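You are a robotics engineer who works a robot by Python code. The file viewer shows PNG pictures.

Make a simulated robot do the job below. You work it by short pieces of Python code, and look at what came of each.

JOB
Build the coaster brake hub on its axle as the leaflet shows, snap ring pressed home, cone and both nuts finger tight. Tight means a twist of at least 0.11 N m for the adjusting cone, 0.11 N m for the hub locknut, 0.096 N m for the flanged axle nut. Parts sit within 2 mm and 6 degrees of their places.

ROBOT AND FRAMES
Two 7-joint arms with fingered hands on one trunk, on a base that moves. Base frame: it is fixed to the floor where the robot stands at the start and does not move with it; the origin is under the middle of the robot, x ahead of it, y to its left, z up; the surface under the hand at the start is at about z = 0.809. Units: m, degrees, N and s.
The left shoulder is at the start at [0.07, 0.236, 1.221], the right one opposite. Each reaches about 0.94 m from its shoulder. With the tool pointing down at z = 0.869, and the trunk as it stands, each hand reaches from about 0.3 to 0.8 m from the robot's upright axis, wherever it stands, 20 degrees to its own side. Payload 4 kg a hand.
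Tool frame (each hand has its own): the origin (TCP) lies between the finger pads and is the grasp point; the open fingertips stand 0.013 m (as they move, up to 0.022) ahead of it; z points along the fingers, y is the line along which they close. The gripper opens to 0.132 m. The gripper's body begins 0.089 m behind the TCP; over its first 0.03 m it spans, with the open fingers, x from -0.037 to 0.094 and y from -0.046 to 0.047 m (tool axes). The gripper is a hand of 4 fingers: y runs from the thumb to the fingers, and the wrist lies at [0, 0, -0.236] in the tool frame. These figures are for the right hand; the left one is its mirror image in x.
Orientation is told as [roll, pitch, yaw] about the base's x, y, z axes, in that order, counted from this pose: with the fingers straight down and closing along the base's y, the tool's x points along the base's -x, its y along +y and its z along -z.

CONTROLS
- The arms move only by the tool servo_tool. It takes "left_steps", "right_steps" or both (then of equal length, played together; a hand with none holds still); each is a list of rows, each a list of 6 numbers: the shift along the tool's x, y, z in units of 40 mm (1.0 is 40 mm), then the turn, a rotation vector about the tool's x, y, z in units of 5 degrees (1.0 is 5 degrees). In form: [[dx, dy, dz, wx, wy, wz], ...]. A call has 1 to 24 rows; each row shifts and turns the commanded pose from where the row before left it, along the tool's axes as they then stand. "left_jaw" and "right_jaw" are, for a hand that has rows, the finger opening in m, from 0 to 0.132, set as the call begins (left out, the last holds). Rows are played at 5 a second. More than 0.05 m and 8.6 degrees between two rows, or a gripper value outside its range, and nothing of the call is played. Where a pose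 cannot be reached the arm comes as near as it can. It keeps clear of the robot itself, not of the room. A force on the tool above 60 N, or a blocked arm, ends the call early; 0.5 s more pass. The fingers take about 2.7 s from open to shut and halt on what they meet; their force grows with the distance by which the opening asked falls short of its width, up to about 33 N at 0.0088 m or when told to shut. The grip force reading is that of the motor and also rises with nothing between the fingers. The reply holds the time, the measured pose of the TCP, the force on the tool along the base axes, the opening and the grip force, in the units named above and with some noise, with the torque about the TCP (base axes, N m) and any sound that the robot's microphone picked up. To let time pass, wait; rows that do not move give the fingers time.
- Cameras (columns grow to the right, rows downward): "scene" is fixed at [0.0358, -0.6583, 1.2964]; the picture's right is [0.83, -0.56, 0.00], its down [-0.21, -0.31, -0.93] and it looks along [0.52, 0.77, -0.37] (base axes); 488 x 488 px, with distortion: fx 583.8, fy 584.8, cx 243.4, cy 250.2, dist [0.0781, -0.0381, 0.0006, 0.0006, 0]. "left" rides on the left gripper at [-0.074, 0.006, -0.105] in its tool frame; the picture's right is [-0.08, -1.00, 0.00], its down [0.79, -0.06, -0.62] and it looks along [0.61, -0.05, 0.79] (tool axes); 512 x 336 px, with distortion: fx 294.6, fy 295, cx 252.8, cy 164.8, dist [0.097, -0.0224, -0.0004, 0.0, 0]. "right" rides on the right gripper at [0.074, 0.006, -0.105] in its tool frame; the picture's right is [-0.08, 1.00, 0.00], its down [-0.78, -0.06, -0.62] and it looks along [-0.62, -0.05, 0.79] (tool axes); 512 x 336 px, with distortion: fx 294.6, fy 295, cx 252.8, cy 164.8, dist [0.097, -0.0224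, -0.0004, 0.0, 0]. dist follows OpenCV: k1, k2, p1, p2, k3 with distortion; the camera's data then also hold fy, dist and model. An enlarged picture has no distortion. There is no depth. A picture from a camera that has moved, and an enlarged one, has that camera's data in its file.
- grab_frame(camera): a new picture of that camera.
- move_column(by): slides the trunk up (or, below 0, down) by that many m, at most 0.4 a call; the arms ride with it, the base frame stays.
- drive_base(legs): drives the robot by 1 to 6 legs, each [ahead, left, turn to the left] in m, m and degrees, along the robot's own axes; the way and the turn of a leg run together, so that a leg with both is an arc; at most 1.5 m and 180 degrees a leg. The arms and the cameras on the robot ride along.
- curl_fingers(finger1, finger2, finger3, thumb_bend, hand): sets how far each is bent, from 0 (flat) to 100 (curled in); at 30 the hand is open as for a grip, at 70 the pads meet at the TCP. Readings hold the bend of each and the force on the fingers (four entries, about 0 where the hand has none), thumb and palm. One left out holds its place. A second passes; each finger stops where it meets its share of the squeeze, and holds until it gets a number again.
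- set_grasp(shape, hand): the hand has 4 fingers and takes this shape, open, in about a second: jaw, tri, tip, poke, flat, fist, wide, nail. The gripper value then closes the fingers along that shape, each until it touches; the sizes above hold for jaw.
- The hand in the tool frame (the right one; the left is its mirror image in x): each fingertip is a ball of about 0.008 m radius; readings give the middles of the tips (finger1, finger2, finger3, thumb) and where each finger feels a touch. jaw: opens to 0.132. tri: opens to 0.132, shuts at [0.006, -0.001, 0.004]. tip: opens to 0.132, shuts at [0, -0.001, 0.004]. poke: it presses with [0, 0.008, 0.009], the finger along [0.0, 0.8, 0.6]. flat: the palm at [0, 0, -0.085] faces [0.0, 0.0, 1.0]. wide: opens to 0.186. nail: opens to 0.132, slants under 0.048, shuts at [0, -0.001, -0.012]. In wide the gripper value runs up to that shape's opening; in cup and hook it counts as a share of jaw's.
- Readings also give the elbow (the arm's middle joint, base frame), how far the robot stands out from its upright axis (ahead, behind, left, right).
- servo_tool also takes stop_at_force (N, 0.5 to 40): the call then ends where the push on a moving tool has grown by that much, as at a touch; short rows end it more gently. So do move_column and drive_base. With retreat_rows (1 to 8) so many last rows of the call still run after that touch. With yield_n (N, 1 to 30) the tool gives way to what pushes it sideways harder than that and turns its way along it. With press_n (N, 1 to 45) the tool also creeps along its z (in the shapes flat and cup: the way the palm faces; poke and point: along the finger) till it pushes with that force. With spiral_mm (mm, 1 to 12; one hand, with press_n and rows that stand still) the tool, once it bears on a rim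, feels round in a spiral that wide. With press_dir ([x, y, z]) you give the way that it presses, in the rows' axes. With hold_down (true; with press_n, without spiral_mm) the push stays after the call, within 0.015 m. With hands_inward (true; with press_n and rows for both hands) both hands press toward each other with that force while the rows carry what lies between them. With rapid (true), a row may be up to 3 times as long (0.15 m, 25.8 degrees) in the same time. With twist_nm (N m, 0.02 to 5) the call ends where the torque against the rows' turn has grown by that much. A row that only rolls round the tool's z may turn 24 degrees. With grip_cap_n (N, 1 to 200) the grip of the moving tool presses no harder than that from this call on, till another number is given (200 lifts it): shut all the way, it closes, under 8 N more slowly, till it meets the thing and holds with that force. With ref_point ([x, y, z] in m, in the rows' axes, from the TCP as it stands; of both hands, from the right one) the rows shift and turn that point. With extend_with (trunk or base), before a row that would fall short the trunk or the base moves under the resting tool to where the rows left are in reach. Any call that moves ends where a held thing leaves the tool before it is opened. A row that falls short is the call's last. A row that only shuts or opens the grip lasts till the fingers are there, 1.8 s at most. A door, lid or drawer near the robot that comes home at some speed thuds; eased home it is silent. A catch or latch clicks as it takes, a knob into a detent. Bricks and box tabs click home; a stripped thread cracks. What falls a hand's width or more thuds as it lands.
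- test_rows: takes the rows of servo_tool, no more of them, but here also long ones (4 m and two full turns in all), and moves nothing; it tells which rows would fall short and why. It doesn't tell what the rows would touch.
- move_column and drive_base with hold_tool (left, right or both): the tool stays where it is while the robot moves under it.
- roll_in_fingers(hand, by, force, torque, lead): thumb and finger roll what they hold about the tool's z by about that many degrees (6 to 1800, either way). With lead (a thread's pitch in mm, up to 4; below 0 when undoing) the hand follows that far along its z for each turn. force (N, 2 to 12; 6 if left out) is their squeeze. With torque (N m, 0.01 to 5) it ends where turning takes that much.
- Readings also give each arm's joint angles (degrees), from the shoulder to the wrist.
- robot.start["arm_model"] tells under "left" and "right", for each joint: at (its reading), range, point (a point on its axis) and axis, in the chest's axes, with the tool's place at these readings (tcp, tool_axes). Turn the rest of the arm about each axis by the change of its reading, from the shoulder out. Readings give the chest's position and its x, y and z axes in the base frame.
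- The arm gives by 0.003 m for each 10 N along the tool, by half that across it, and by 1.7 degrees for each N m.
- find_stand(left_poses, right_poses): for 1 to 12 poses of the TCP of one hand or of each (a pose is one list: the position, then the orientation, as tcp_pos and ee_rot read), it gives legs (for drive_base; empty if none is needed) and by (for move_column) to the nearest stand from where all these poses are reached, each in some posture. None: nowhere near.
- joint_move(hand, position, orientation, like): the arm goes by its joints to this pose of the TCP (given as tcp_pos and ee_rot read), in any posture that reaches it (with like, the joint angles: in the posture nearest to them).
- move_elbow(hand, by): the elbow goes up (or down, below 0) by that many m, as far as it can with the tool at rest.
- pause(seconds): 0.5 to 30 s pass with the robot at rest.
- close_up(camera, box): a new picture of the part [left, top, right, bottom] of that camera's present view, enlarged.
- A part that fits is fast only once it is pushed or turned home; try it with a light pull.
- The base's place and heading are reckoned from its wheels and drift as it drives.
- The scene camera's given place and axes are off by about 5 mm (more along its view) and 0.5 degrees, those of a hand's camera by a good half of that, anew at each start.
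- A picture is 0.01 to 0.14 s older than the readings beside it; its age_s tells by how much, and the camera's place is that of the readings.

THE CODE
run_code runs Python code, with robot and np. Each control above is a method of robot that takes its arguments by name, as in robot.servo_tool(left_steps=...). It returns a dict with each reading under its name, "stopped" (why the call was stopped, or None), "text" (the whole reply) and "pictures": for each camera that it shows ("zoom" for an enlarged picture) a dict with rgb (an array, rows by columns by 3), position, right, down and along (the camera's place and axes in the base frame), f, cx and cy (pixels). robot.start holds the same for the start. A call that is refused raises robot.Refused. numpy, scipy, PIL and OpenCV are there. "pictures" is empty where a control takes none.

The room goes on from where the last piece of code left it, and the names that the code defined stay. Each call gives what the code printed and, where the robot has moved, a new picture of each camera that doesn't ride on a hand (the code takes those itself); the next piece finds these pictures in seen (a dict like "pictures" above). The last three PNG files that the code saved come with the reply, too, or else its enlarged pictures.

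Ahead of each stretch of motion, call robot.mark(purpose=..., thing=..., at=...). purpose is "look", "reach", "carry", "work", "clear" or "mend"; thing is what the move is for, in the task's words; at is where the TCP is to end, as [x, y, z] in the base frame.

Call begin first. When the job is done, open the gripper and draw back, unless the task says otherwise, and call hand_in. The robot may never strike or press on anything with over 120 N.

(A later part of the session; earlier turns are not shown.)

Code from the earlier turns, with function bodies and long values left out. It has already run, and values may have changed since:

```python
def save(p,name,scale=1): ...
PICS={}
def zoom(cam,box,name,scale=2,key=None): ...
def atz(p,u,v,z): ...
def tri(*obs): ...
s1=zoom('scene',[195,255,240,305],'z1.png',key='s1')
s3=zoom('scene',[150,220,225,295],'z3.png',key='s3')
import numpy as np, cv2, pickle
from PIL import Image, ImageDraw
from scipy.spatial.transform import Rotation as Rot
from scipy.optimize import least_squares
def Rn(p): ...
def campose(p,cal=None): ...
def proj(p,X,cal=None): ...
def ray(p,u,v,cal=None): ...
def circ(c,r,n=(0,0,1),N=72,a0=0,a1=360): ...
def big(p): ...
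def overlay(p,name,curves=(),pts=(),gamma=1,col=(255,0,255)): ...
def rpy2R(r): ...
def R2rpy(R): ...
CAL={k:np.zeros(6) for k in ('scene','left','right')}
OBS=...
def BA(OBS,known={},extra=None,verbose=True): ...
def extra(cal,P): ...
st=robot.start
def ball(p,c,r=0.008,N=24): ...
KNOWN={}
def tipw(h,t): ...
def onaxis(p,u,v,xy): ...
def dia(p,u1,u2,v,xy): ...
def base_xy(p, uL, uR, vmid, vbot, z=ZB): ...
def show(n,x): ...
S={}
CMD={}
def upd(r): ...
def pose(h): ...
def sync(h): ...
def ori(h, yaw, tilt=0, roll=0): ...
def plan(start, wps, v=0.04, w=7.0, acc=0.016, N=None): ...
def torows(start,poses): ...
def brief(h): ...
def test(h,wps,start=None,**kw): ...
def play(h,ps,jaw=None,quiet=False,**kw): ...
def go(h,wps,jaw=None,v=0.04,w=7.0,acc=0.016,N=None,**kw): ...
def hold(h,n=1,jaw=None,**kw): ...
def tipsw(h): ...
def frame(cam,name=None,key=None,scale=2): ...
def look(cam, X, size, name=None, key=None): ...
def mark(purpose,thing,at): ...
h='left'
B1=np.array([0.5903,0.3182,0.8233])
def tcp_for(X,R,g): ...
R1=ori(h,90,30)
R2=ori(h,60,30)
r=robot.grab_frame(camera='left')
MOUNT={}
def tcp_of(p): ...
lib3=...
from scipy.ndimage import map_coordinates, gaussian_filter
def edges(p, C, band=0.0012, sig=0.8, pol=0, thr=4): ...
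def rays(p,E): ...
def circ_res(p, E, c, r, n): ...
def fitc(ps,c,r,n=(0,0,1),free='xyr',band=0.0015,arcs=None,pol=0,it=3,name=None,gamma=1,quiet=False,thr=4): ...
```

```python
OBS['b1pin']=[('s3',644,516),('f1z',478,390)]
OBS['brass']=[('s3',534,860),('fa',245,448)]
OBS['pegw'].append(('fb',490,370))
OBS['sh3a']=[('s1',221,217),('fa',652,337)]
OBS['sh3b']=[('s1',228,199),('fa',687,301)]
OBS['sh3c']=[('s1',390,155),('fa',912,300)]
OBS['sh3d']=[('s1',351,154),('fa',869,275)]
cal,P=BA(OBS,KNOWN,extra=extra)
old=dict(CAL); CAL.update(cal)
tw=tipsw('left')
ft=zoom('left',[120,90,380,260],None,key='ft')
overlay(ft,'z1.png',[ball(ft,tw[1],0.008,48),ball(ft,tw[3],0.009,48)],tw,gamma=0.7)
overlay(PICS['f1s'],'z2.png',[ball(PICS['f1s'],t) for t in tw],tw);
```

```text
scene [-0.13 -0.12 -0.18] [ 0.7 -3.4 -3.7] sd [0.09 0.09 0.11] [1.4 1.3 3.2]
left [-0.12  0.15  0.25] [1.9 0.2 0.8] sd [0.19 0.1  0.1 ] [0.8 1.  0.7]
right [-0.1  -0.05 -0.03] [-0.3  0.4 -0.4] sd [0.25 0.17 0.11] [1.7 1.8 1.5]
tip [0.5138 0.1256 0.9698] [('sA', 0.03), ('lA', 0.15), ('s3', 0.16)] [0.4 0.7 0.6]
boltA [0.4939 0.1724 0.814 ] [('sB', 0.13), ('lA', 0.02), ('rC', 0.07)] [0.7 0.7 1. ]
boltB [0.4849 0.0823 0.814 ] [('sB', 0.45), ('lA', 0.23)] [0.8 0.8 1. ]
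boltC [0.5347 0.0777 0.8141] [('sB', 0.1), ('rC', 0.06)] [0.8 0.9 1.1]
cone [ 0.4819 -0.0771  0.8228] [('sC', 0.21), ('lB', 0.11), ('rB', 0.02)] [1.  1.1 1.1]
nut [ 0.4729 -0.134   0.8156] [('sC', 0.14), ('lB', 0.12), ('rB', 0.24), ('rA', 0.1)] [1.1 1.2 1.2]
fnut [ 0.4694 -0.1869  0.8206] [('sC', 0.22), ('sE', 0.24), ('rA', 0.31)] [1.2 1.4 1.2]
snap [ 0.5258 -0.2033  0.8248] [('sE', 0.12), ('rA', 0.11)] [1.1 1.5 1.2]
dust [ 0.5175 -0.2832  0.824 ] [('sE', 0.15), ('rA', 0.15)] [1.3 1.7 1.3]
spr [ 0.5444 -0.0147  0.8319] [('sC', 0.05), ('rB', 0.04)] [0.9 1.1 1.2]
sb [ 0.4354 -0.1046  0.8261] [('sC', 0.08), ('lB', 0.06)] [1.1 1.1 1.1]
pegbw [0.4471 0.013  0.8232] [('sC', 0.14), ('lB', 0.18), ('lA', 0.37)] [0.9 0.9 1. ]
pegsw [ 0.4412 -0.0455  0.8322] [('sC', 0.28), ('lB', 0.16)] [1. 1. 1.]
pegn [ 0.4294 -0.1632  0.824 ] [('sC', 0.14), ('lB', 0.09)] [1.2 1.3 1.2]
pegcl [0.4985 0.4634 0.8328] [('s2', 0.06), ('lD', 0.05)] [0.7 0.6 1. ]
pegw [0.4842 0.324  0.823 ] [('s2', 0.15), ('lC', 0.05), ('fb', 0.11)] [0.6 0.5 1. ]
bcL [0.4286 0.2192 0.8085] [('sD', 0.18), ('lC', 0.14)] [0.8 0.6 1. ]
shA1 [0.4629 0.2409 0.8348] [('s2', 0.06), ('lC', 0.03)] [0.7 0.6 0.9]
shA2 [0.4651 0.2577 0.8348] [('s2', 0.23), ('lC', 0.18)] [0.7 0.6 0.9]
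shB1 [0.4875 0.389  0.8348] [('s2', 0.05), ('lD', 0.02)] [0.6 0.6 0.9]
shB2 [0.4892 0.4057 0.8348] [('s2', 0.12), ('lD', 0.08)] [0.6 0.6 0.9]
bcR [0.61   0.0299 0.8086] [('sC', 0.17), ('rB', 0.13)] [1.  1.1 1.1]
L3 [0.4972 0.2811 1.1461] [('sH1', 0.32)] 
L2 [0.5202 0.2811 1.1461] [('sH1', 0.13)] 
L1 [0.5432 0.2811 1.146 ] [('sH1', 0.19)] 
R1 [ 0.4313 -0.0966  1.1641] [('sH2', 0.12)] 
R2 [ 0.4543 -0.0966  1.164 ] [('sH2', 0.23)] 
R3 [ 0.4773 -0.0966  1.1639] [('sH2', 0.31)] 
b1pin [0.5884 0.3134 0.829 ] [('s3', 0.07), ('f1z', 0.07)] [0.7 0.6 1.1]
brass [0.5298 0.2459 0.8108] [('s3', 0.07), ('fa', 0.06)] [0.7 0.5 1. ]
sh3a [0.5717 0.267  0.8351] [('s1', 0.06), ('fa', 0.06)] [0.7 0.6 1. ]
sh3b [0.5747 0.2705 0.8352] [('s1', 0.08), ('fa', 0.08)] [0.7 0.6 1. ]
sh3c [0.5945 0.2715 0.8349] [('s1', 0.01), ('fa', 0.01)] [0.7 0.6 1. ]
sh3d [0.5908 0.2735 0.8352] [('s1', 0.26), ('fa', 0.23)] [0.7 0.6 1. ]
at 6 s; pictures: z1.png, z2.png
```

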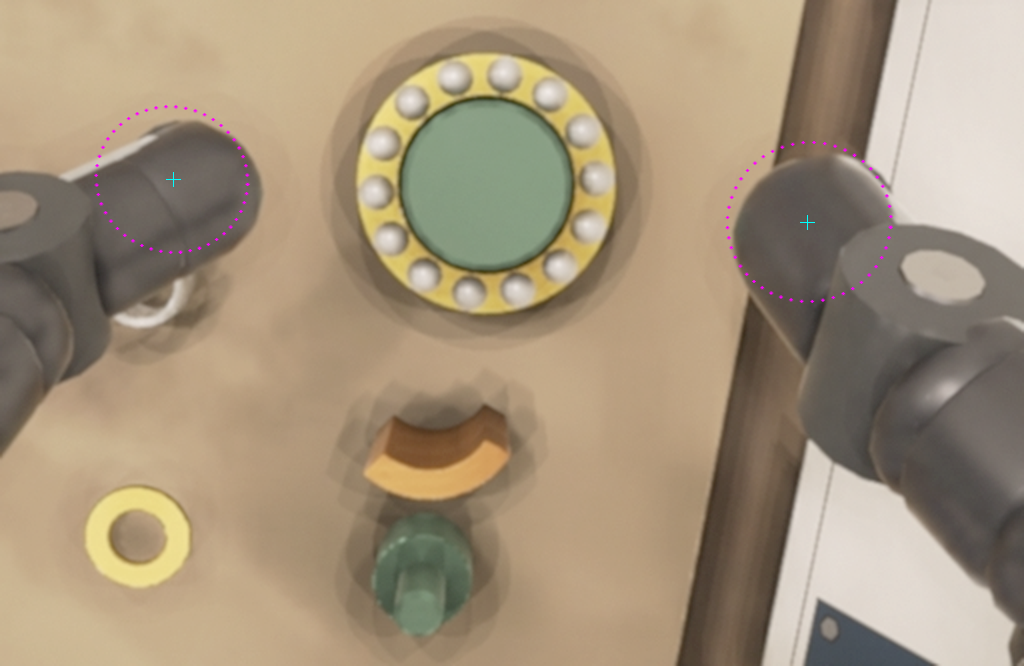

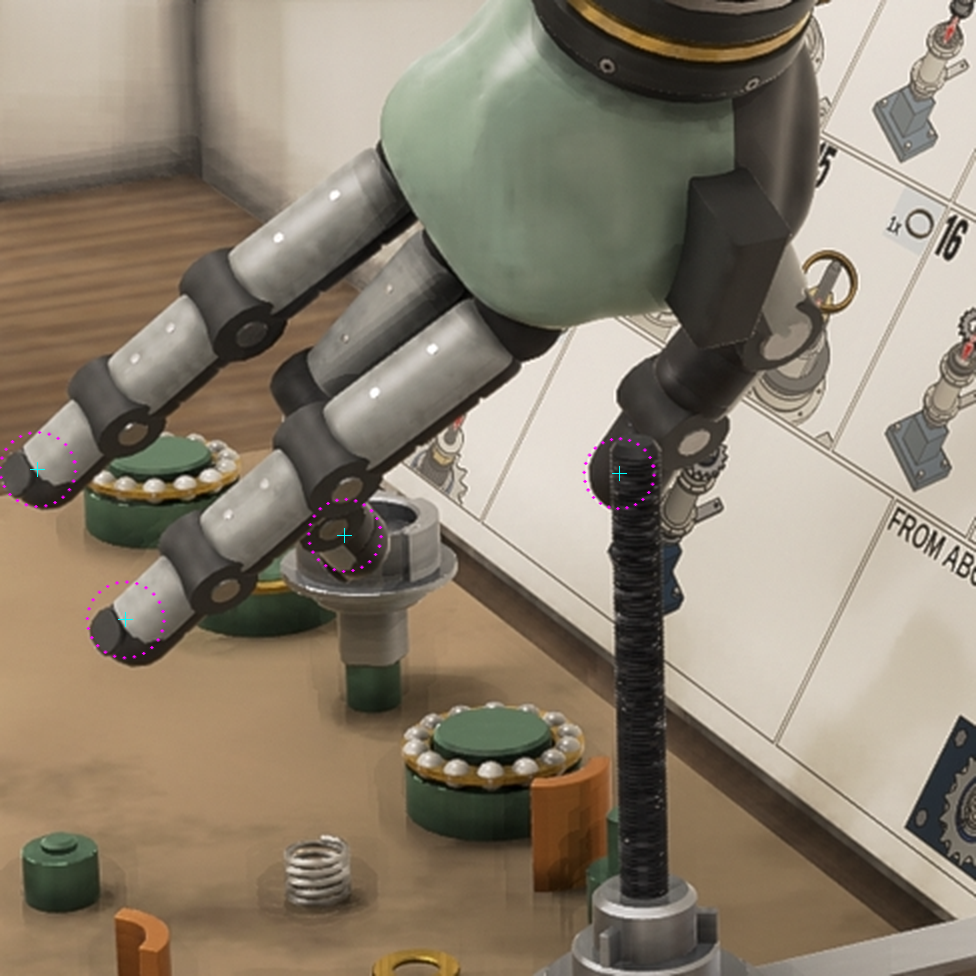

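```python
def orth(M):
    u,s,vt=np.linalg.svd(M); return u@vt
Ml=orth(np.array([[-0.0782,-0.9969,0.0010],[0.7838,-0.062,-0.618],[0.6160,-0.0468,0.7863]]).T)
Mr=orth(np.array([[-0.0770,0.997,-0.0007],[-0.7830,-0.0608,-0.6190],[-0.6172,-0.047,0.7854]]).T)
Ml=orth(np.diag([-1,1,1])@Mr@np.diag([-1,1,1])); print(Ml.T, MOUNT['left'][1].T)
MOUNT={'left':(np.array([-0.074,0.006,-0.105]),Ml),'right':(np.array([0.074,0.006,-0.105]),Mr)}
stp={hh:dict(st['pictures'][hh],cam=hh) for hh in ('left','right')}
for hh in stp: q,R=tcp_of(stp[hh]); print(hh,q,R2rpy(R),st[hh+'_tcp_pos'],st[hh+'_ee_rot'])
q,R=tcp_of(PICS['ft']); print(q,R2rpy(R),S['left_tcp_pos'],S['left_ee_rot'])
def tipw(h,t): q,R=tcp_of(stp[h]); return q+R@np.array(t)
for n,hh,t in [('L3','left',[.023,.0737,.005]),('L2','left',[0,.0737,.005]),('L1','left',[-.023,.0737,.005]),('R1','right',[.023,.0736,.0046]),('R2','right',[0,.0736,.0046]),('R3','right',[-.023,.0736,.0046])]:
    KNOWN[n]=tipw(hh,t)
def extra(cal,P):
    return np.array([P['boltA'][2]-P['boltB'][2],P['boltC'][2]-P['boltB'][2],P['bcL'][2]-P['bcR'][2],P['shA1'][2]-P['shB1'][2],P['shA2'][2]-P['shB2'][2],P['sh3b'][2]-P['shB2'][2],(P['brass'][2]-0.8102)/3])/0.0003
cal,P=BA(OBS,KNOWN,extra=extra); CAL.update(cal)
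q,R=tcp_of(PICS['ft']); tw=q+np.array(S['left_fingertips'])@R.T
overlay(ft,'z1.png',[ball(ft,tw[1],0.008,48),ball(ft,tw[3],0.009,48)],tw,gamma=0.7)
f2s=look('scene',q+[-0.03,0,0],0.16,None,key='f2s')
overlay(f2s,'z2.png',[ball(f2s,t) for t in tw],tw,gamma=0.7);
```

```text
[[-0.0769 -0.997   0.0007]
 [ 0.783  -0.0609 -0.619 ]
 [ 0.6172 -0.0471  0.7854]] [[-0.0781 -0.9969  0.0014]
 [ 0.7861 -0.0624 -0.6149]
 [ 0.6131 -0.0469  0.7886]]
left [0.523  0.2063 1.1517] [-0.0371 -0.1954  0.065 ] [0.5202, 0.2074, 1.1512] [-0.1, 0.1, 0.0]
right [ 0.4543 -0.1702  1.169 ] [-0.0104  0.1416 -0.0035] [0.4543, -0.1702, 1.1686] [0.0, 0.2, 0.0]
[0.5899 0.3118 0.8869] [ -0.0346 -30.0939  89.9943] [0.5882, 0.3123, 0.8877] [-0.1, -29.9, 89.9]
scene [-0.17  0.06  0.1 ] [-1.8 -4.8 -1.7] sd [0.09 0.1  0.11] [1.5 1.3 3.7]
left [ 0.04 -0.19  0.39] [4.3 1.4 0.2] sd [0.18 0.1  0.1 ] [0.9 1.  0.7]
right [ 0.02 -0.15  0.23] [0.2 0.3 0. ] sd [0.23 0.18 0.11] [1.8 1.7 1.6]
tip [0.5141 0.1246 0.971 ] [('sA', 0.13), ('lA', 0.1), ('s3', 0.01)] [0.5 0.7 0.7]
boltA [0.4945 0.1721 0.8153] [('sB', 0.11), ('lA', 0.1), ('rC', 0.01)] [0.7 0.7 1.2]
boltB [0.4852 0.0822 0.8153] [('sB', 0.62), ('lA', 0.25)] [0.8 0.8 1.2]
boltC [0.5346 0.0774 0.8153] [('sB', 0.13), ('rC', 0.08)] [0.8 0.9 1.2]
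cone [ 0.4814 -0.0766  0.8239] [('sC', 0.26), ('lB', 0.13), ('rB', 0.02)] [1.  1.2 1.3]
nut [ 0.4721 -0.1333  0.8165] [('sC', 0.17), ('lB', 0.14), ('rB', 0.27), ('rA', 0.11)] [1.1 1.3 1.3]
fnut [ 0.4684 -0.186   0.8215] [('sC', 0.21), ('sE', 0.23), ('rA', 0.3)] [1.2 1.5 1.3]
snap [ 0.5245 -0.2027  0.8255] [('sE', 0.13), ('rA', 0.12)] [1.1 1.6 1.4]
dust [ 0.5159 -0.2823  0.8246] [('sE', 0.12), ('rA', 0.12)] [1.3 1.8 1.4]
spr [ 0.544  -0.0148  0.8329] [('sC', 0.04), ('rB', 0.03)] [0.9 1.1 1.3]
sb [ 0.4349 -0.1037  0.8272] [('sC', 0.07), ('lB', 0.05)] [1.1 1.2 1.3]
pegbw [0.4471 0.0133 0.8245] [('sC', 0.07), ('lB', 0.23), ('lA', 0.32)] [0.9 0.9 1.2]
pegsw [ 0.4409 -0.0449  0.8334] [('sC', 0.26), ('lB', 0.16)] [1.  1.1 1.2]
pegn [ 0.4286 -0.162   0.8249] [('sC', 0.07), ('lB', 0.04)] [1.2 1.4 1.3]
pegcl [0.5006 0.4631 0.8342] [('s2', 0.07), ('lD', 0.05)] [0.7 0.7 1.1]
pegw [0.4856 0.3237 0.8244] [('s2', 0.06), ('lC', 0.16), ('fb', 0.09)] [0.7 0.5 1.1]
bcL [0.4296 0.2193 0.8099] [('sD', 0.08), ('lC', 0.07)] [0.8 0.6 1.2]
shA1 [0.4639 0.2406 0.8363] [('s2', 0.05), ('lC', 0.02)] [0.7 0.6 1.1]
shA2 [0.4663 0.2574 0.8362] [('s2', 0.19), ('lC', 0.16)] [0.7 0.6 1.1]
shB1 [0.4892 0.3886 0.8363] [('s2', 0.07), ('lD', 0.06)] [0.6 0.6 1.1]
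shB2 [0.4911 0.4053 0.8362] [('s2', 0.1), ('lD', 0.03)] [0.7 0.6 1.1]
bcR [0.6092 0.0292 0.8099] [('sC', 0.19), ('rB', 0.13)] [0.9 1.1 1.2]
L3 [0.4999 0.28   1.1465] [('sH1', 0.4)] 
L2 [0.5229 0.28   1.1466] [('sH1', 0.49)] 
L1 [0.5459 0.2801 1.1467] [('sH1', 0.5)] 
R1 [ 0.4313 -0.0966  1.1645] [('sH2', 0.14)] 
R2 [ 0.4543 -0.0966  1.1644] [('sH2', 0.06)] 
R3 [ 0.4773 -0.0966  1.1643] [('sH2', 0.53)] 
b1pin [0.5898 0.3129 0.8299] [('s3', 0.09), ('f1z', 0.09)] [0.7 0.6 1.2]
brass [0.5308 0.2457 0.8118] [('s3', 0.11), ('fa', 0.07)] [0.7 0.6 1.1]
sh3a [0.5729 0.2667 0.836 ] [('s1', 0.09), ('fa', 0.09)] [0.7 0.6 1.1]
sh3b [0.5759 0.2701 0.8362] [('s1', 0.13), ('fa', 0.11)] [0.7 0.6 1.1]
sh3c [0.5957 0.271  0.8358] [('s1', 0.02), ('fa', 0.02)] [0.7 0.6 1.1]
sh3d [0.592  0.2731 0.836 ] [('s1', 0.23), ('fa', 0.21)] [0.7 0.6 1.1]
at 6 s; pictures: z1.png, z2.png
```

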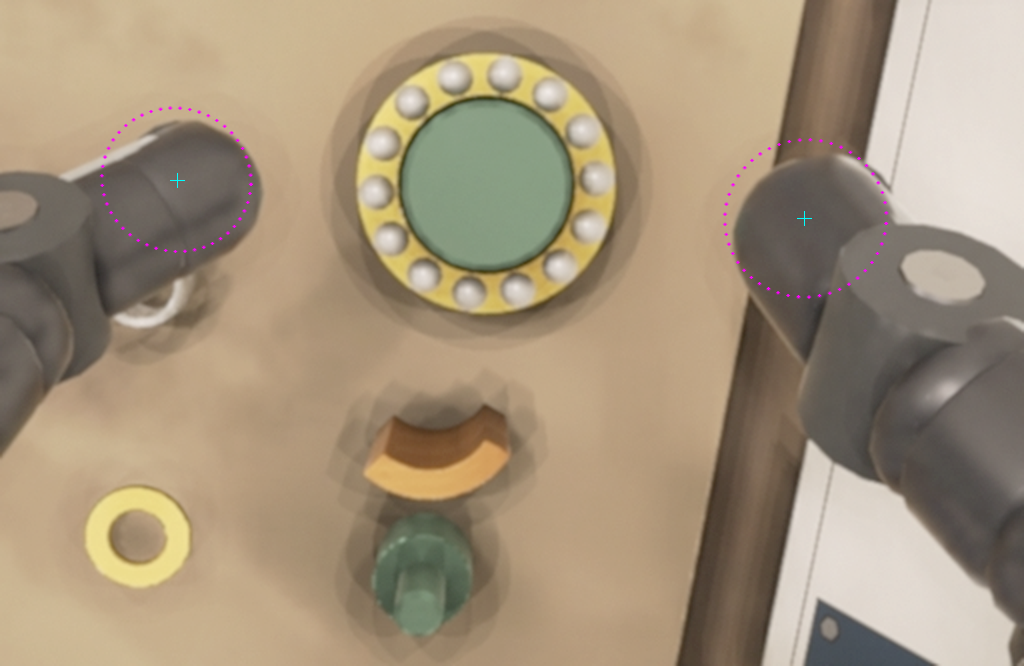

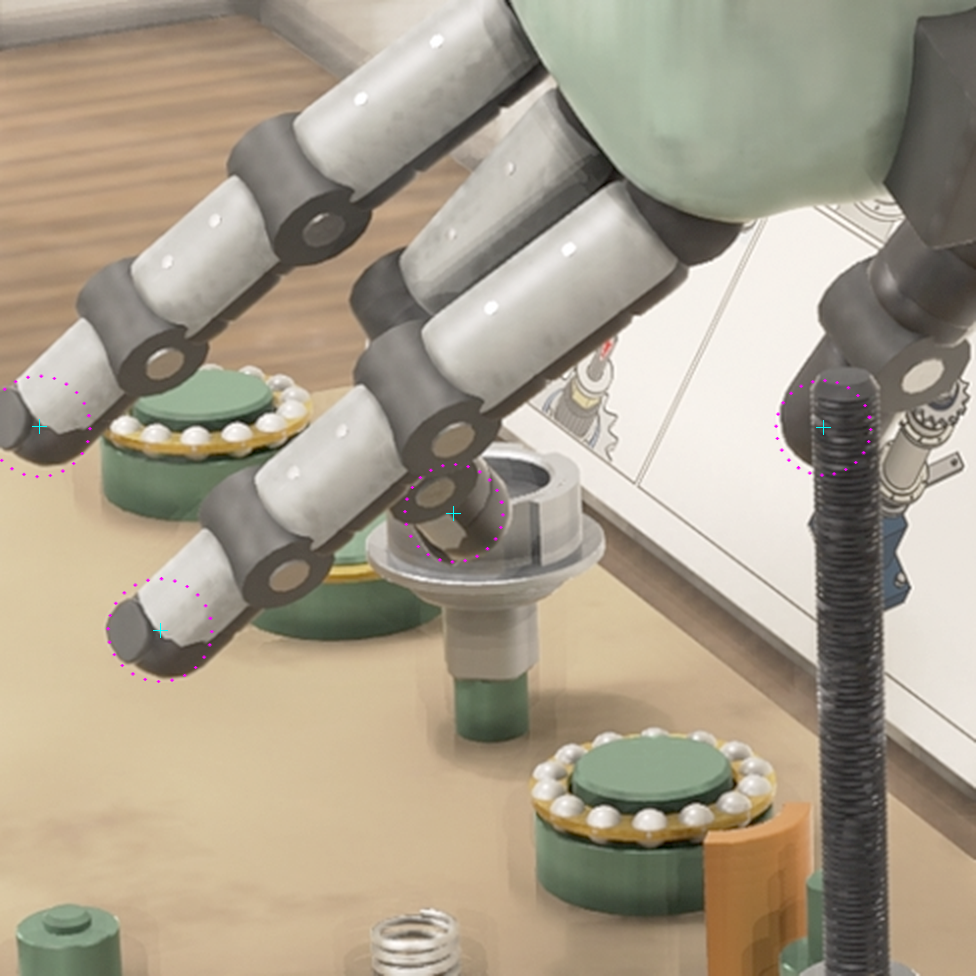

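```python
import copy
tl=np.array(S['left_fingertips'])
def run_h(mode):
    global PICS
    keep=PICS; PICS={k:{a:b for a,b in p.items() if not a.startswith('_')} for k,p in keep.items()}
    rd={0:{hh:(np.array(st[hh+'_tcp_pos']),rpy2R(st[hh+'_ee_rot'])) for hh in ('left','right')},1:{'left':pose('left')}}
    cm={0:{hh:tcp_of(stp[hh]) for hh in stp},1:{'left':tcp_of(keep['ft'])}}
    T=rd if mode in('B','C') else cm
    if mode=='B':
        for k,p in PICS.items():
            if p['cam']!='scene':
                q,R=rd[1 if k[0]=='f' else 0][p['cam']]; t,M=MOUNT[p['cam']]; p['position']=q+R@t; p['right'],p['down'],p['along']=(R@M).T
    kn={}; ob=copy.deepcopy(OBS)
    for n,hh,t in [('L3','left',[.023,.0737,.005]),('L2','left',[0,.0737,.005]),('L1','left',[-.023,.0737,.005]),('R1','right',[.023,.0736,.0046]),('R2','right',[0,.0736,.0046]),('R3','right',[-.023,.0736,.0046])]:
        q,R=T[0][hh]; kn[n]=q+R@t
    q,R=T[1]['left']
    kn['f2']=q+R@tl[1]; ob['f2']=[('ft',190,190,0.0005),('f2s',461,511,0.0007)]
    kn['th']=q+R@tl[3]; ob['th']=[('ft',818,236,0.0005),('f2s',835,417,0.0007)]
    kn['f3']=q+R@tl[2]; ob['f3']=[('f2s',163,626,0.0007)]
    cal,P=BA(ob,kn,extra=extra,verbose=False)
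    e={n:[round(float(np.linalg.norm(proj(PICS[o[0]],P[n],cal)-o[1:3])*np.linalg.norm(P[n]-PICS[o[0]]['position'])/(PICS[o[0]]['f']*2)*1000),2) for o in ob[n]] for n in ob}
    print(mode,'rms',np.sqrt(np.mean(np.concatenate([e[n] for n in e if n not in kn])**2)).round(3),{n:e[n] for n in kn})
    for c in cal: print('  ',c,np.degrees(cal[c][:3]).round(2),(cal[c][3:]*1000).round(1))
    print('  ',P['tip'],P['b1pin'],P['brass'],P['bcL'],'pinch mid',(kn['f2']+kn['th'])/2)
    PICS=keep; return cal,P
for m in 'ABC': run_h(m)
```

```text
A rms 0.167 {'L3': [0.78], 'L2': [0.88], 'L1': [1.04], 'R1': [0.25], 'R2': [0.13], 'R3': [0.58], 'f2': [0.16, 0.34], 'th': [0.83, 1.2], 'f3': [0.7]}
   scene [-0.3  -0.06  0.24] [-0.6 -6.5 -1.9]
   left [-0.31 -0.09  0.34] [ 2.8 -0.7  0.3]
   right [ 0.13 -0.11  0.17] [0.5 0.4 0.2]
   [0.5139 0.1258 0.9702] [0.5885 0.3137 0.829 ] [0.5295 0.2462 0.8113] [0.4284 0.2202 0.8094] pinch mid [0.5902 0.314  0.8828]
B rms 0.164 {'L3': [0.08], 'L2': [0.27], 'L1': [0.32], 'R1': [0.03], 'R2': [0.34], 'R3': [0.05], 'f2': [0.21, 0.71], 'th': [0.37, 0.86], 'f3': [0.57]}
   scene [-0.19 -0.34 -0.  ] [ 3.  -5.1  0.4]
   left [0.23 0.17 0.  ] [2.2 0.2 0.2]
   right [ 0.01  0.09 -0.09] [1.4 1.  0.9]
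   [0.5131 0.1269 0.9703] [0.5869 0.3149 0.8296] [0.5284 0.2472 0.8116] [0.4277 0.2205 0.8096] pinch mid [0.5886 0.3145 0.8837]
C rms 0.171 {'L3': [0.25], 'L2': [0.01], 'L1': [0.24], 'R1': [0.06], 'R2': [0.27], 'R3': [0.19], 'f2': [0.47, 1.06], 'th': [0.33, 0.78], 'f3': [0.85]}
   scene [-0.21 -0.28 -0.02] [ 2.4 -5.1 -0.9]
   left [-0.52  0.22  0.2 ] [ 0.5 -2.   0.3]
   right [ 0.04  0.06 -0.04] [0.4 0.6 0.2]
   [0.5138 0.127  0.9698] [0.5871 0.3142 0.8293] [0.5285 0.2466 0.8113] [0.4276 0.2203 0.8092] pinch mid [0.5886 0.3145 0.8837]
at 6 s; pictures: none, as the robot has not moved
```

```python
def retie(p,q=None,R=None):
    if p['cam']=='scene': return p
    if q is None: q,R=pose(p['cam'])
    t,M=MOUNT[p['cam']]; p.setdefault('given',(np.array(p['position']),Rn(p)))
    p['position']=q+R@t; p['right'],p['down'],p['along']=(R@M).T; p.pop('_R',None); p['tcp']=(q,R); return p
for k,p in PICS.items():
    if p['cam']!='scene':
        if k[0]=='f': retie(p)
        else: retie(p,np.array(st[p['cam']+'_tcp_pos']),rpy2R(st[p['cam']+'_ee_rot']))
def zoom(cam,box,name,scale=2,key=None):
    r=robot.close_up(camera=cam,box=[int(b) for b in box])
    p=dict(r['pictures']['zoom']); p['scale']=scale; p['cam']=cam; retie(p)
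    if name: save(p,name,scale)
    if key: PICS[key]=p
    return p
def frame(cam,name=None,key=None,scale=2):
    p=dict(robot.grab_frame(camera=cam)['pictures'][cam]); p['cam']=cam; p['scale']=scale; retie(p)
    if name: save(p,name,scale)
    if key: PICS[key]=p
    return p
for n,hh,t in [('L3','left',[.023,.0737,.005]),('L2','left',[0,.0737,.005]),('L1','left',[-.023,.0737,.005]),('R1','right',[.023,.0736,.0046]),('R2','right',[0,.0736,.0046]),('R3','right',[-.023,.0736,.0046])]:
    KNOWN[n]=np.array(st[hh+'_tcp_pos'])+rpy2R(st[hh+'_ee_rot'])@t
tw=tipsw('left')
KNOWN['f2']=tw[1]; OBS['f2']=[('ft',190,190,0.0005),('f2s',461,511,0.001)]
KNOWN['th']=tw[3]; OBS['th']=[('ft',818,236,0.0005),('f2s',835,417,0.001)]
KNOWN['f3']=tw[2]; OBS['f3']=[('f2s',163,626,0.001)]
cal,P=BA(OBS,KNOWN,extra=extra,verbose=False); CAL.update(cal); print(CAL)
c=atz(PICS['f1z'],478.5,388,0.825)
c,r_,n=fitc(PICS['f1z'],c,0.021,band=0.0008,name='z1.png')
sb1=look('scene',c,0.065,None,key='sb1')
print(dia(s3,514,777,540,c), P['b1pin'])
overlay(sb1,'z2.png',[circ([c[0],c[1],0.8262],0.0209),circ([c[0],c[1],0.8242],0.0209),circ([c[0],c[1],0.8097],0.0203)]);
```

```text
{'scene': array([-0.0034, -0.0059,  0.    ,  0.0029, -0.005 , -0.0001]), 'left': array([0.0039, 0.0031, 0.0001, 0.0021, 0.0001, 0.0002]), 'right': array([ 0.0003,  0.0015, -0.0016,  0.0012,  0.001 ,  0.0007])}
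circle [0.5869 0.3147 0.825 ] dia 42.01 n [0. 0. 1.] pts 121 inl 120 med 0.03
(np.float64(0.041618303429608), array([0.5868, 0.3143, 0.8255])) [0.5868 0.3149 0.8294]
at 6 s; pictures: z1.png, z2.png
```

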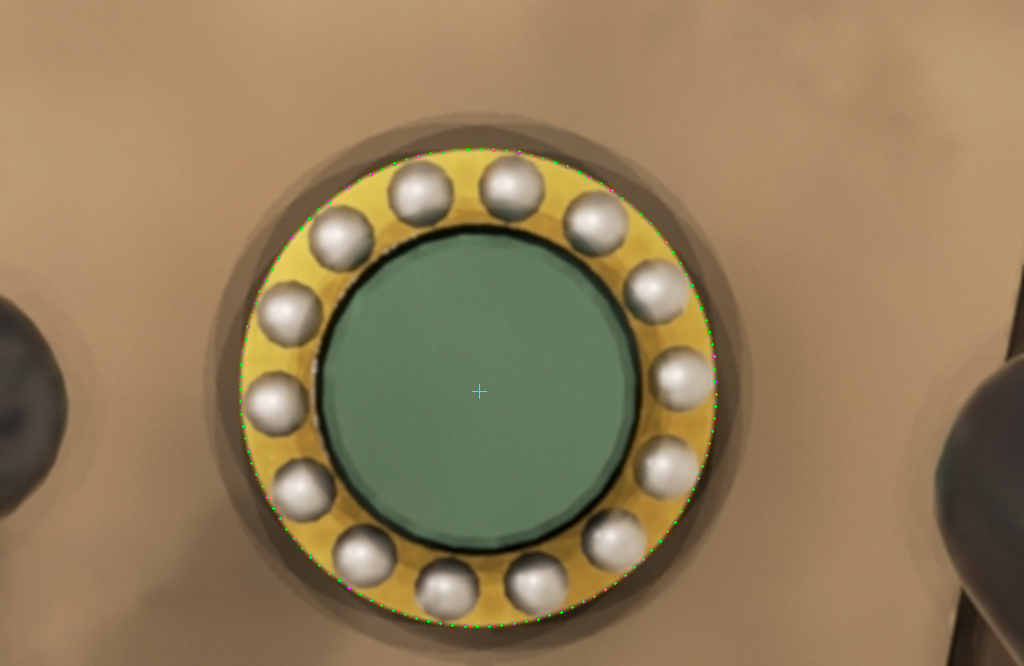

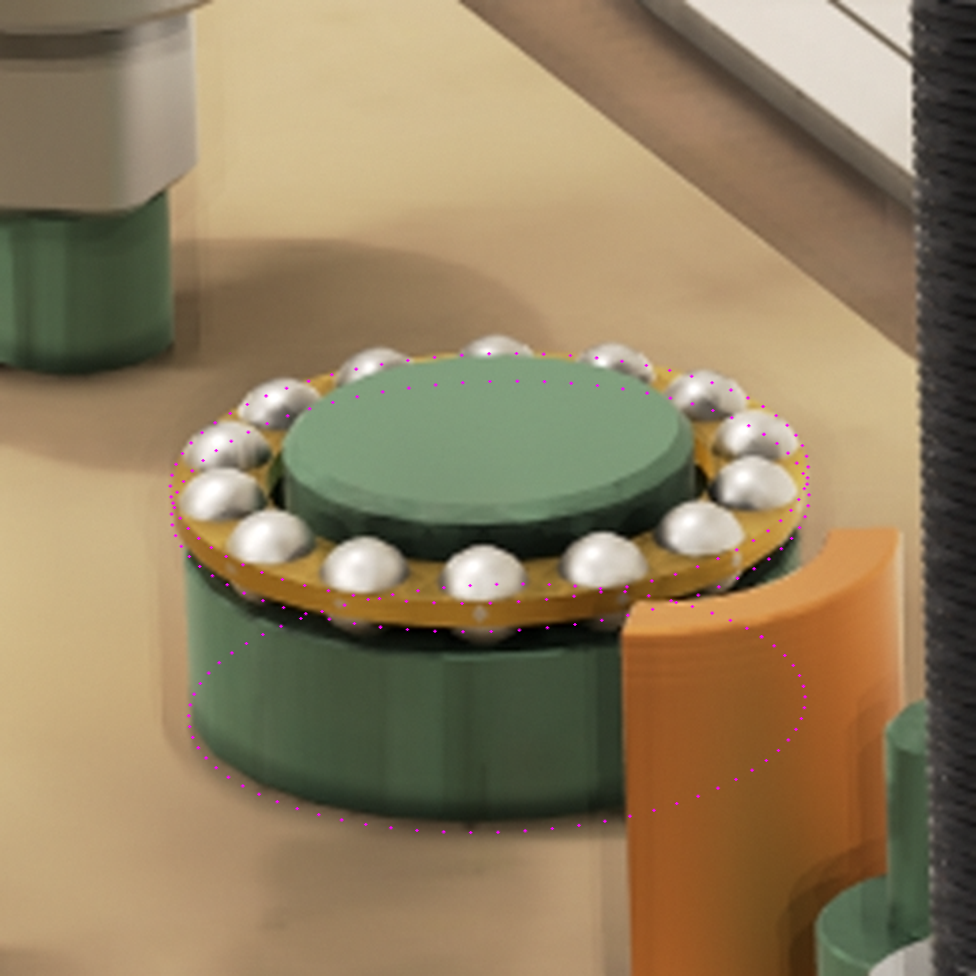

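```python
B1=np.array([0.5869,0.3147,0.8252]); g=np.array([0,-0.0002,0.0046])
sync(h); go(h,[(tcp_for(B1+[0,0,-0.0005],R1,g),R1)],v=0.02)
tw=tipsw(h); print('pinch mid',(tw[1]+tw[3])/2)
a=look('left',B1,0.09,None,key='g1'); overlay(a,'z1.png',[ball(a,tw[1],0.008,48),ball(a,tw[3],0.009,48)],list(tw)+[(tw[1]+tw[3])/2],gamma=0.7)
c,r_,n=fitc(a,B1+[0,0,0.001],0.0209,band=0.001)
b=look('scene',B1,0.10,None,key='g1s'); overlay(b,'z2.png',[ball(b,tw[1],0.008,48),ball(b,tw[3],0.009,48)],list(tw),gamma=0.7);
```

```text
t=7.2 left pos [0.5886, 0.3135, 0.8269] rot [0.1, -30.4, 90.0] F [0.1, -0.3, 0.4] M [0.02, 0.0, 0.02] open 0.0536 grip 0.1 ff [0.0, 0.0, 0.0, 0.0, 0.1, 0.0] stopped None
   tips [[-0.0229, 0.1028, -0.012], [0.0, 0.0352, 0.0047], [0.0228, 0.1032, -0.0136], [0.0002, -0.0359, 0.0045]] bend [1.0, 54.0, 1.0, 54.0] q [103.7, 12.6, -142.2, 79.1, -71.7, 8.6, -28.2]
   meas-cmd mm [ 1.9  1.1 -1.8] deg [0.4  0.09 0.05]
    ["left joints allow a turn about the tool's z of: [140.0, -200.0]"]
pinch mid [0.5889 0.3157 0.8229]
circle [0.5878 0.3145 0.8262] dia 41.30 n [0. 0. 1.] pts 121 inl 121 med 0.03
at 7 s; pictures: scene, z1.png, z2.png
```

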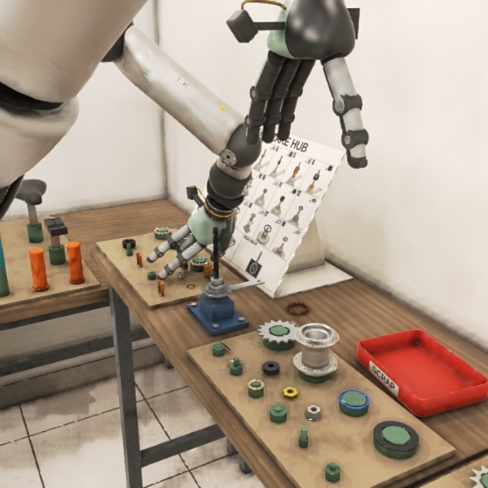

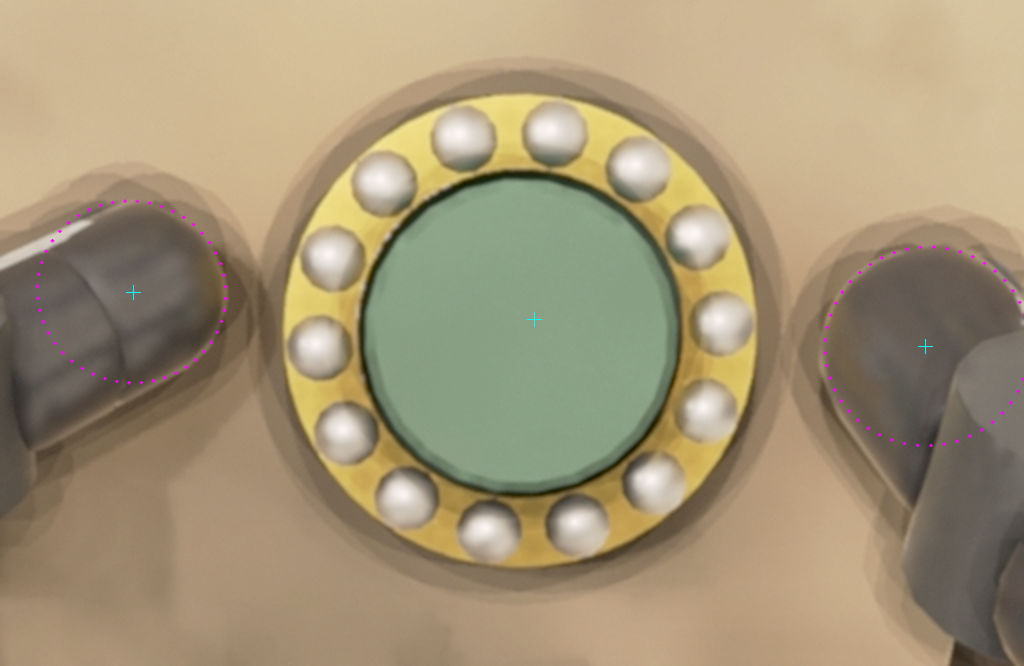

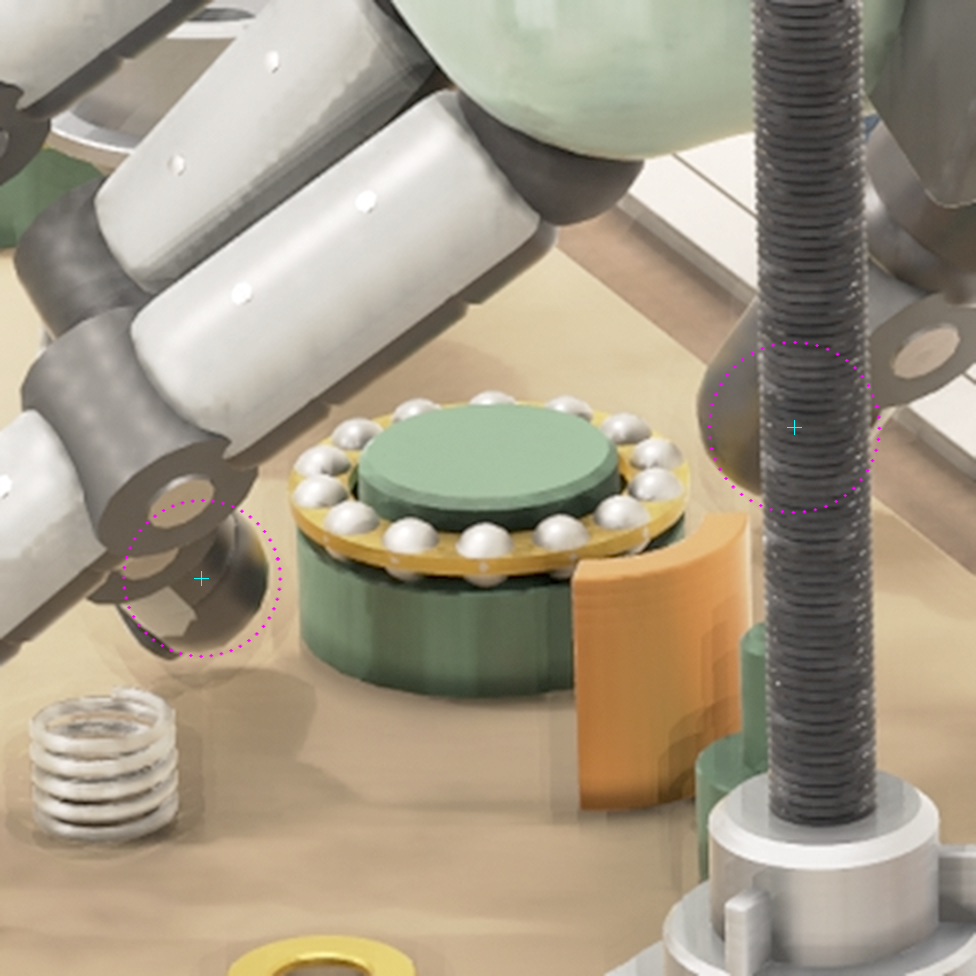

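```python
def given(p):
    q=dict(p); q.pop('_R',None); q['position']=p['given'][0]; q['right'],q['down'],q['along']=p['given'][1].T; return q
for k in ('f1z','g1'):
    q,R=tcp_of(given(PICS[k])); print(k,q,R2rpy(R),'reading',PICS[k]['tcp'][0],R2rpy(PICS[k]['tcp'][1]))
    fitc(given(PICS[k]),atz(given(PICS[k]),*proj(PICS[k],fitc(PICS[k],B1+[0,0,.001],.0209,band=.001)[0]),0.8262),0.0209,band=0.001)
upd(robot.pause(seconds=0.5)); brief('left')
q,R=tcp_of(given(frame('left'))); print(q,R2rpy(R))
```

```text
f1z [0.59   0.3117 0.8869] [ -0.0628 -30.0952  89.9873] reading [0.5882 0.3123 0.8877] [ -0.1 -29.9  89.9]
circle [0.5868 0.3147 0.8262] dia 41.75 n [0. 0. 1.] pts 121 inl 120 med 0.03
circle [0.5886 0.3144 0.8262] dia 41.56 n [0. 0. 1.] pts 121 inl 121 med 0.03
g1 [0.5903 0.3129 0.8287] [  0.1249 -30.5478  90.0168] reading [0.5886 0.3135 0.8269] [  0.1 -30.4  90. ]
circle [0.5878 0.3145 0.8262] dia 41.30 n [0. 0. 1.] pts 121 inl 121 med 0.03
circle [0.5895 0.3138 0.8262] dia 41.85 n [0. 0. 1.] pts 121 inl 120 med 0.02
t=7.7 left pos [0.5885, 0.3134, 0.8272] rot [0.1, -30.3, 90.0] F [-0.3, -0.2, -0.4] M [0.0, -0.01, 0.0] open 0.0536 grip 0.1 ff [0.0, 0.0, 0.0, 0.0, 0.1, 0.0] stopped None
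   tips [[-0.0229, 0.1028, -0.012], [0.0, 0.0352, 0.0047], [0.0228, 0.1032, -0.0136], [0.0002, -0.0359, 0.0045]] bend [1.0, 54.0, 1.0, 54.0] q [103.8, 12.6, -142.2, 79.1, -71.7, 8.6, -28.2]
   meas-cmd mm [ 1.8  1.  -1.5] deg [0.3  0.09 0.05]
[0.5903 0.3128 0.829 ] [  0.073  -30.5095  89.9996]
at 8 s; pictures: scene
```

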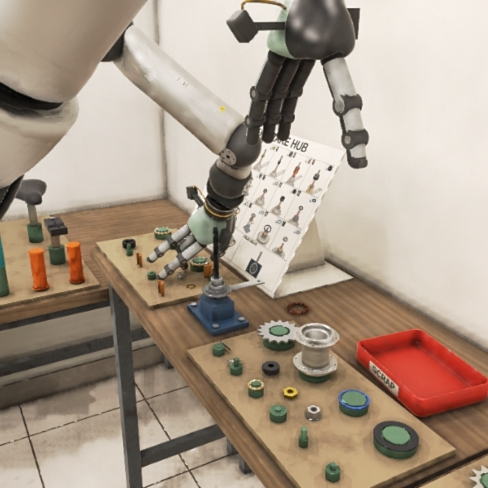

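```python
def nudge(h,d,n=1,jaw=None,**kw):
    p,R=CMD[h]; return play(h,[(p+np.array(d)*(i+1)/n,R) for i in range(n)],jaw,**kw)
sync(h)
p,R=CMD[h]; q=p+[-0.001,-0.001,0.0006]
play(h,[(q,R)]*5,jaw=0.0,grip_cap_n=6)
tw=tipsw(h); print('pinch mid',(tw[1]+tw[3])/2)
a=look('left',B1,0.09,None,key='g2'); overlay(a,'z1.png',[ball(a,tw[1],0.008,48),ball(a,tw[3],0.009,48)],list(tw)+[(tw[1]+tw[3])/2],gamma=0.7)
c,r_,n=fitc(a,B1+[0,0,0.001],0.02085,free='xyz',band=0.001)
b=look('scene',B1,0.10,None,key='g2s'); overlay(b,'z2.png',[ball(b,tw[1],0.008,48),ball(b,tw[3],0.009,48)],list(tw),gamma=0.7);
```

```text
t=9.2 left pos [0.5863, 0.3117, 0.8278] rot [0.1, -30.3, 90.0] F [0.3, -0.3, 0.4] M [0.0, 0.01, 0.0] open 0.0377 grip 6.1 ff [0.0, 5.3, 0.0, 0.0, 5.2, 0.0] stopped None
   tips [[-0.023, 0.097, -0.0075], [0.0001, 0.0269, 0.0051], [0.023, 0.0975, -0.0075], [-0.0001, -0.0282, 0.0032]] bend [8.0, 59.0, 8.0, 58.0] q [103.8, 12.6, -142.0, 79.4, -71.8, 8.5, -27.9]
   meas-cmd mm [-1.2 -0.7 -0. ] deg [0. 0. 0.]
    ["left joints allow a turn about the tool's z of: [140.0, -200.0]"]
pinch mid [0.5869 0.3138 0.8242]
circle [0.5862 0.314  0.8257] dia 41.70 n [0. 0. 1.] pts 107 inl 102 med 0.03
at 9 s; pictures: scene, z1.png, z2.png
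```

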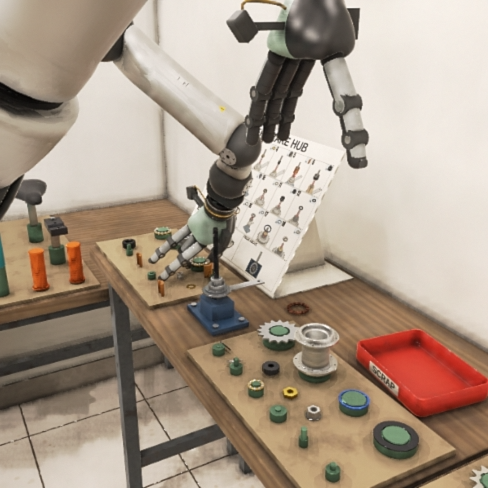

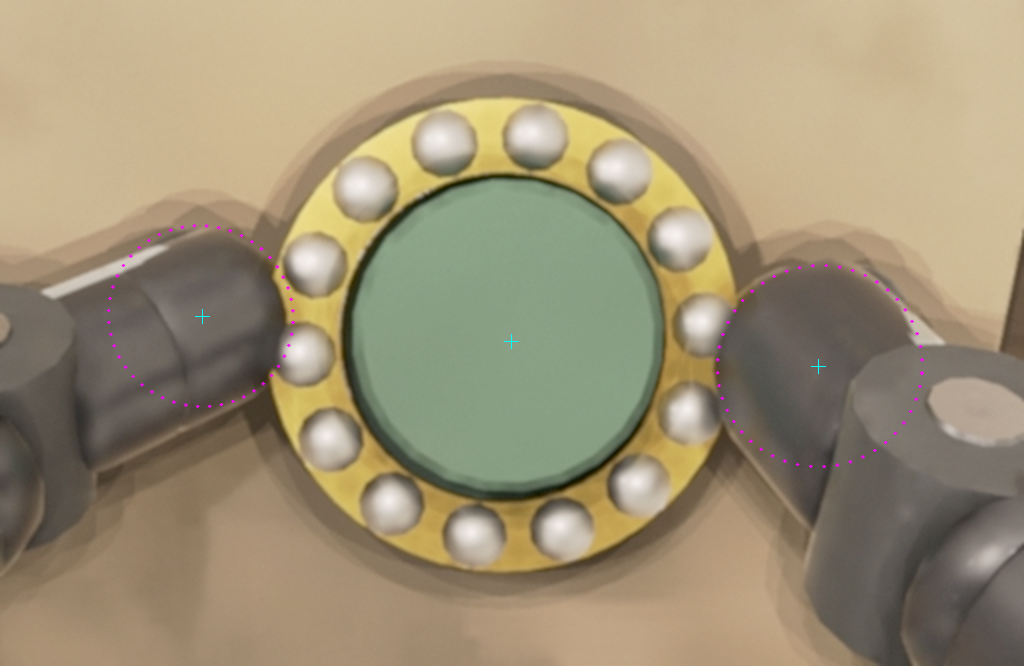

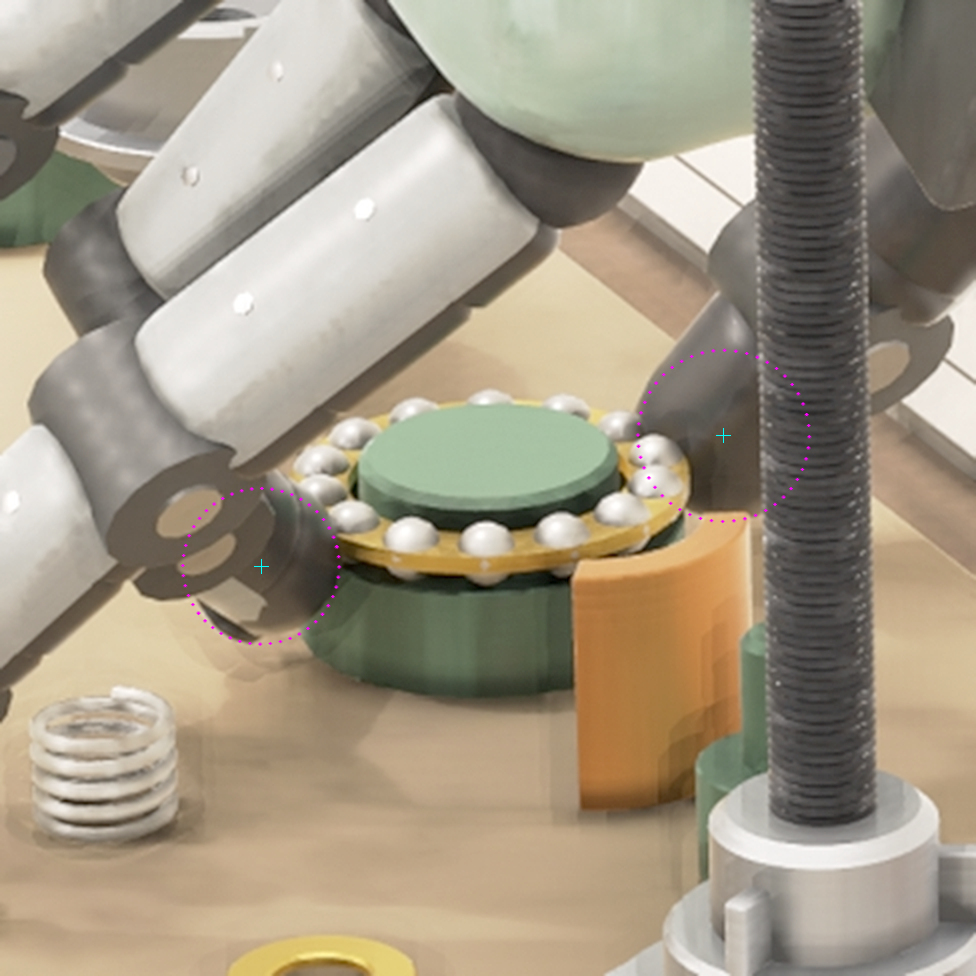

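```python
def intool(h,c,n=None):
    p,R=pose(h); return (R.T@(np.array(c)-p)) if n is None else (R.T@(np.array(c)-p),R.T@np.array(n))
gB=intool(h,c-[0,0,0.001]); print(gB)
AX=P['tip'][:2].copy(); print(AX,P['tip'])
mark('carry','ball retainer',tcp_for(np.r_[AX,0.8635],R2,gB))
sync(h); p,R=CMD[h]
go(h,[(p+[0,0,0.02],R,0.01,0.008),(p+[-0.005,-0.01,0.10],R,0.05),(tcp_for([AX[0]+0.02,AX[1]+0.06,1.005],R2,gB),R2,0.04),(tcp_for(np.r_[AX,0.99],R2,gB),R2)],v=0.035)
p,R=pose(h); cB=p+R@gB
a=look(h,cB,0.09,None,key='h1')
c,r_,n=fitc(a,cB+[0,0,0.001],0.02085,free='xyz',band=0.001,name='z1.png'); print(intool(h,c-[0,0,0.001]))
b=look('scene',cB,0.10,None,key='h1s'); overlay(b,'z2.png',[circ(c,0.02085)],[P['tip']],gamma=0.7);
```

```text
[-0.0004  0.0001  0.0038]
[0.513  0.1269] [0.513  0.1269 0.9702]
t=12.8 left pos [0.5146, 0.1259, 0.9924] rot [-0.2, -29.9, 60.0] F [-0.2, 0.5, 0.1] M [0.03, 0.01, -0.04] open 0.037 grip 6.1 ff [0.1, 5.6, 0.0, 0.0, 5.6, 0.0] stopped None
   tips [[-0.0232, 0.0788, 0.004], [0.0001, 0.0269, 0.0051], [0.0234, 0.0785, 0.0035], [-0.0004, -0.0273, 0.0027]] bend [26.0, 59.0, 26.0, 59.0] q [129.9, 0.3, -127.8, 109.3, -73.3, 16.4, -24.7]
   meas-cmd mm [ 2.7  1.  -0.7] deg [-0.17 -0.1  -0.1 ]
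    ["left joints allow a turn about the tool's z of: [150.0, -200.0]"]
circle [0.5154 0.128  0.9899] dia 41.70 n [0. 0. 1.] pts 106 inl 96 med 0.03
[-0.0002  0.0003  0.0041]
at 13 s; pictures: scene, z1.png, z2.png
```

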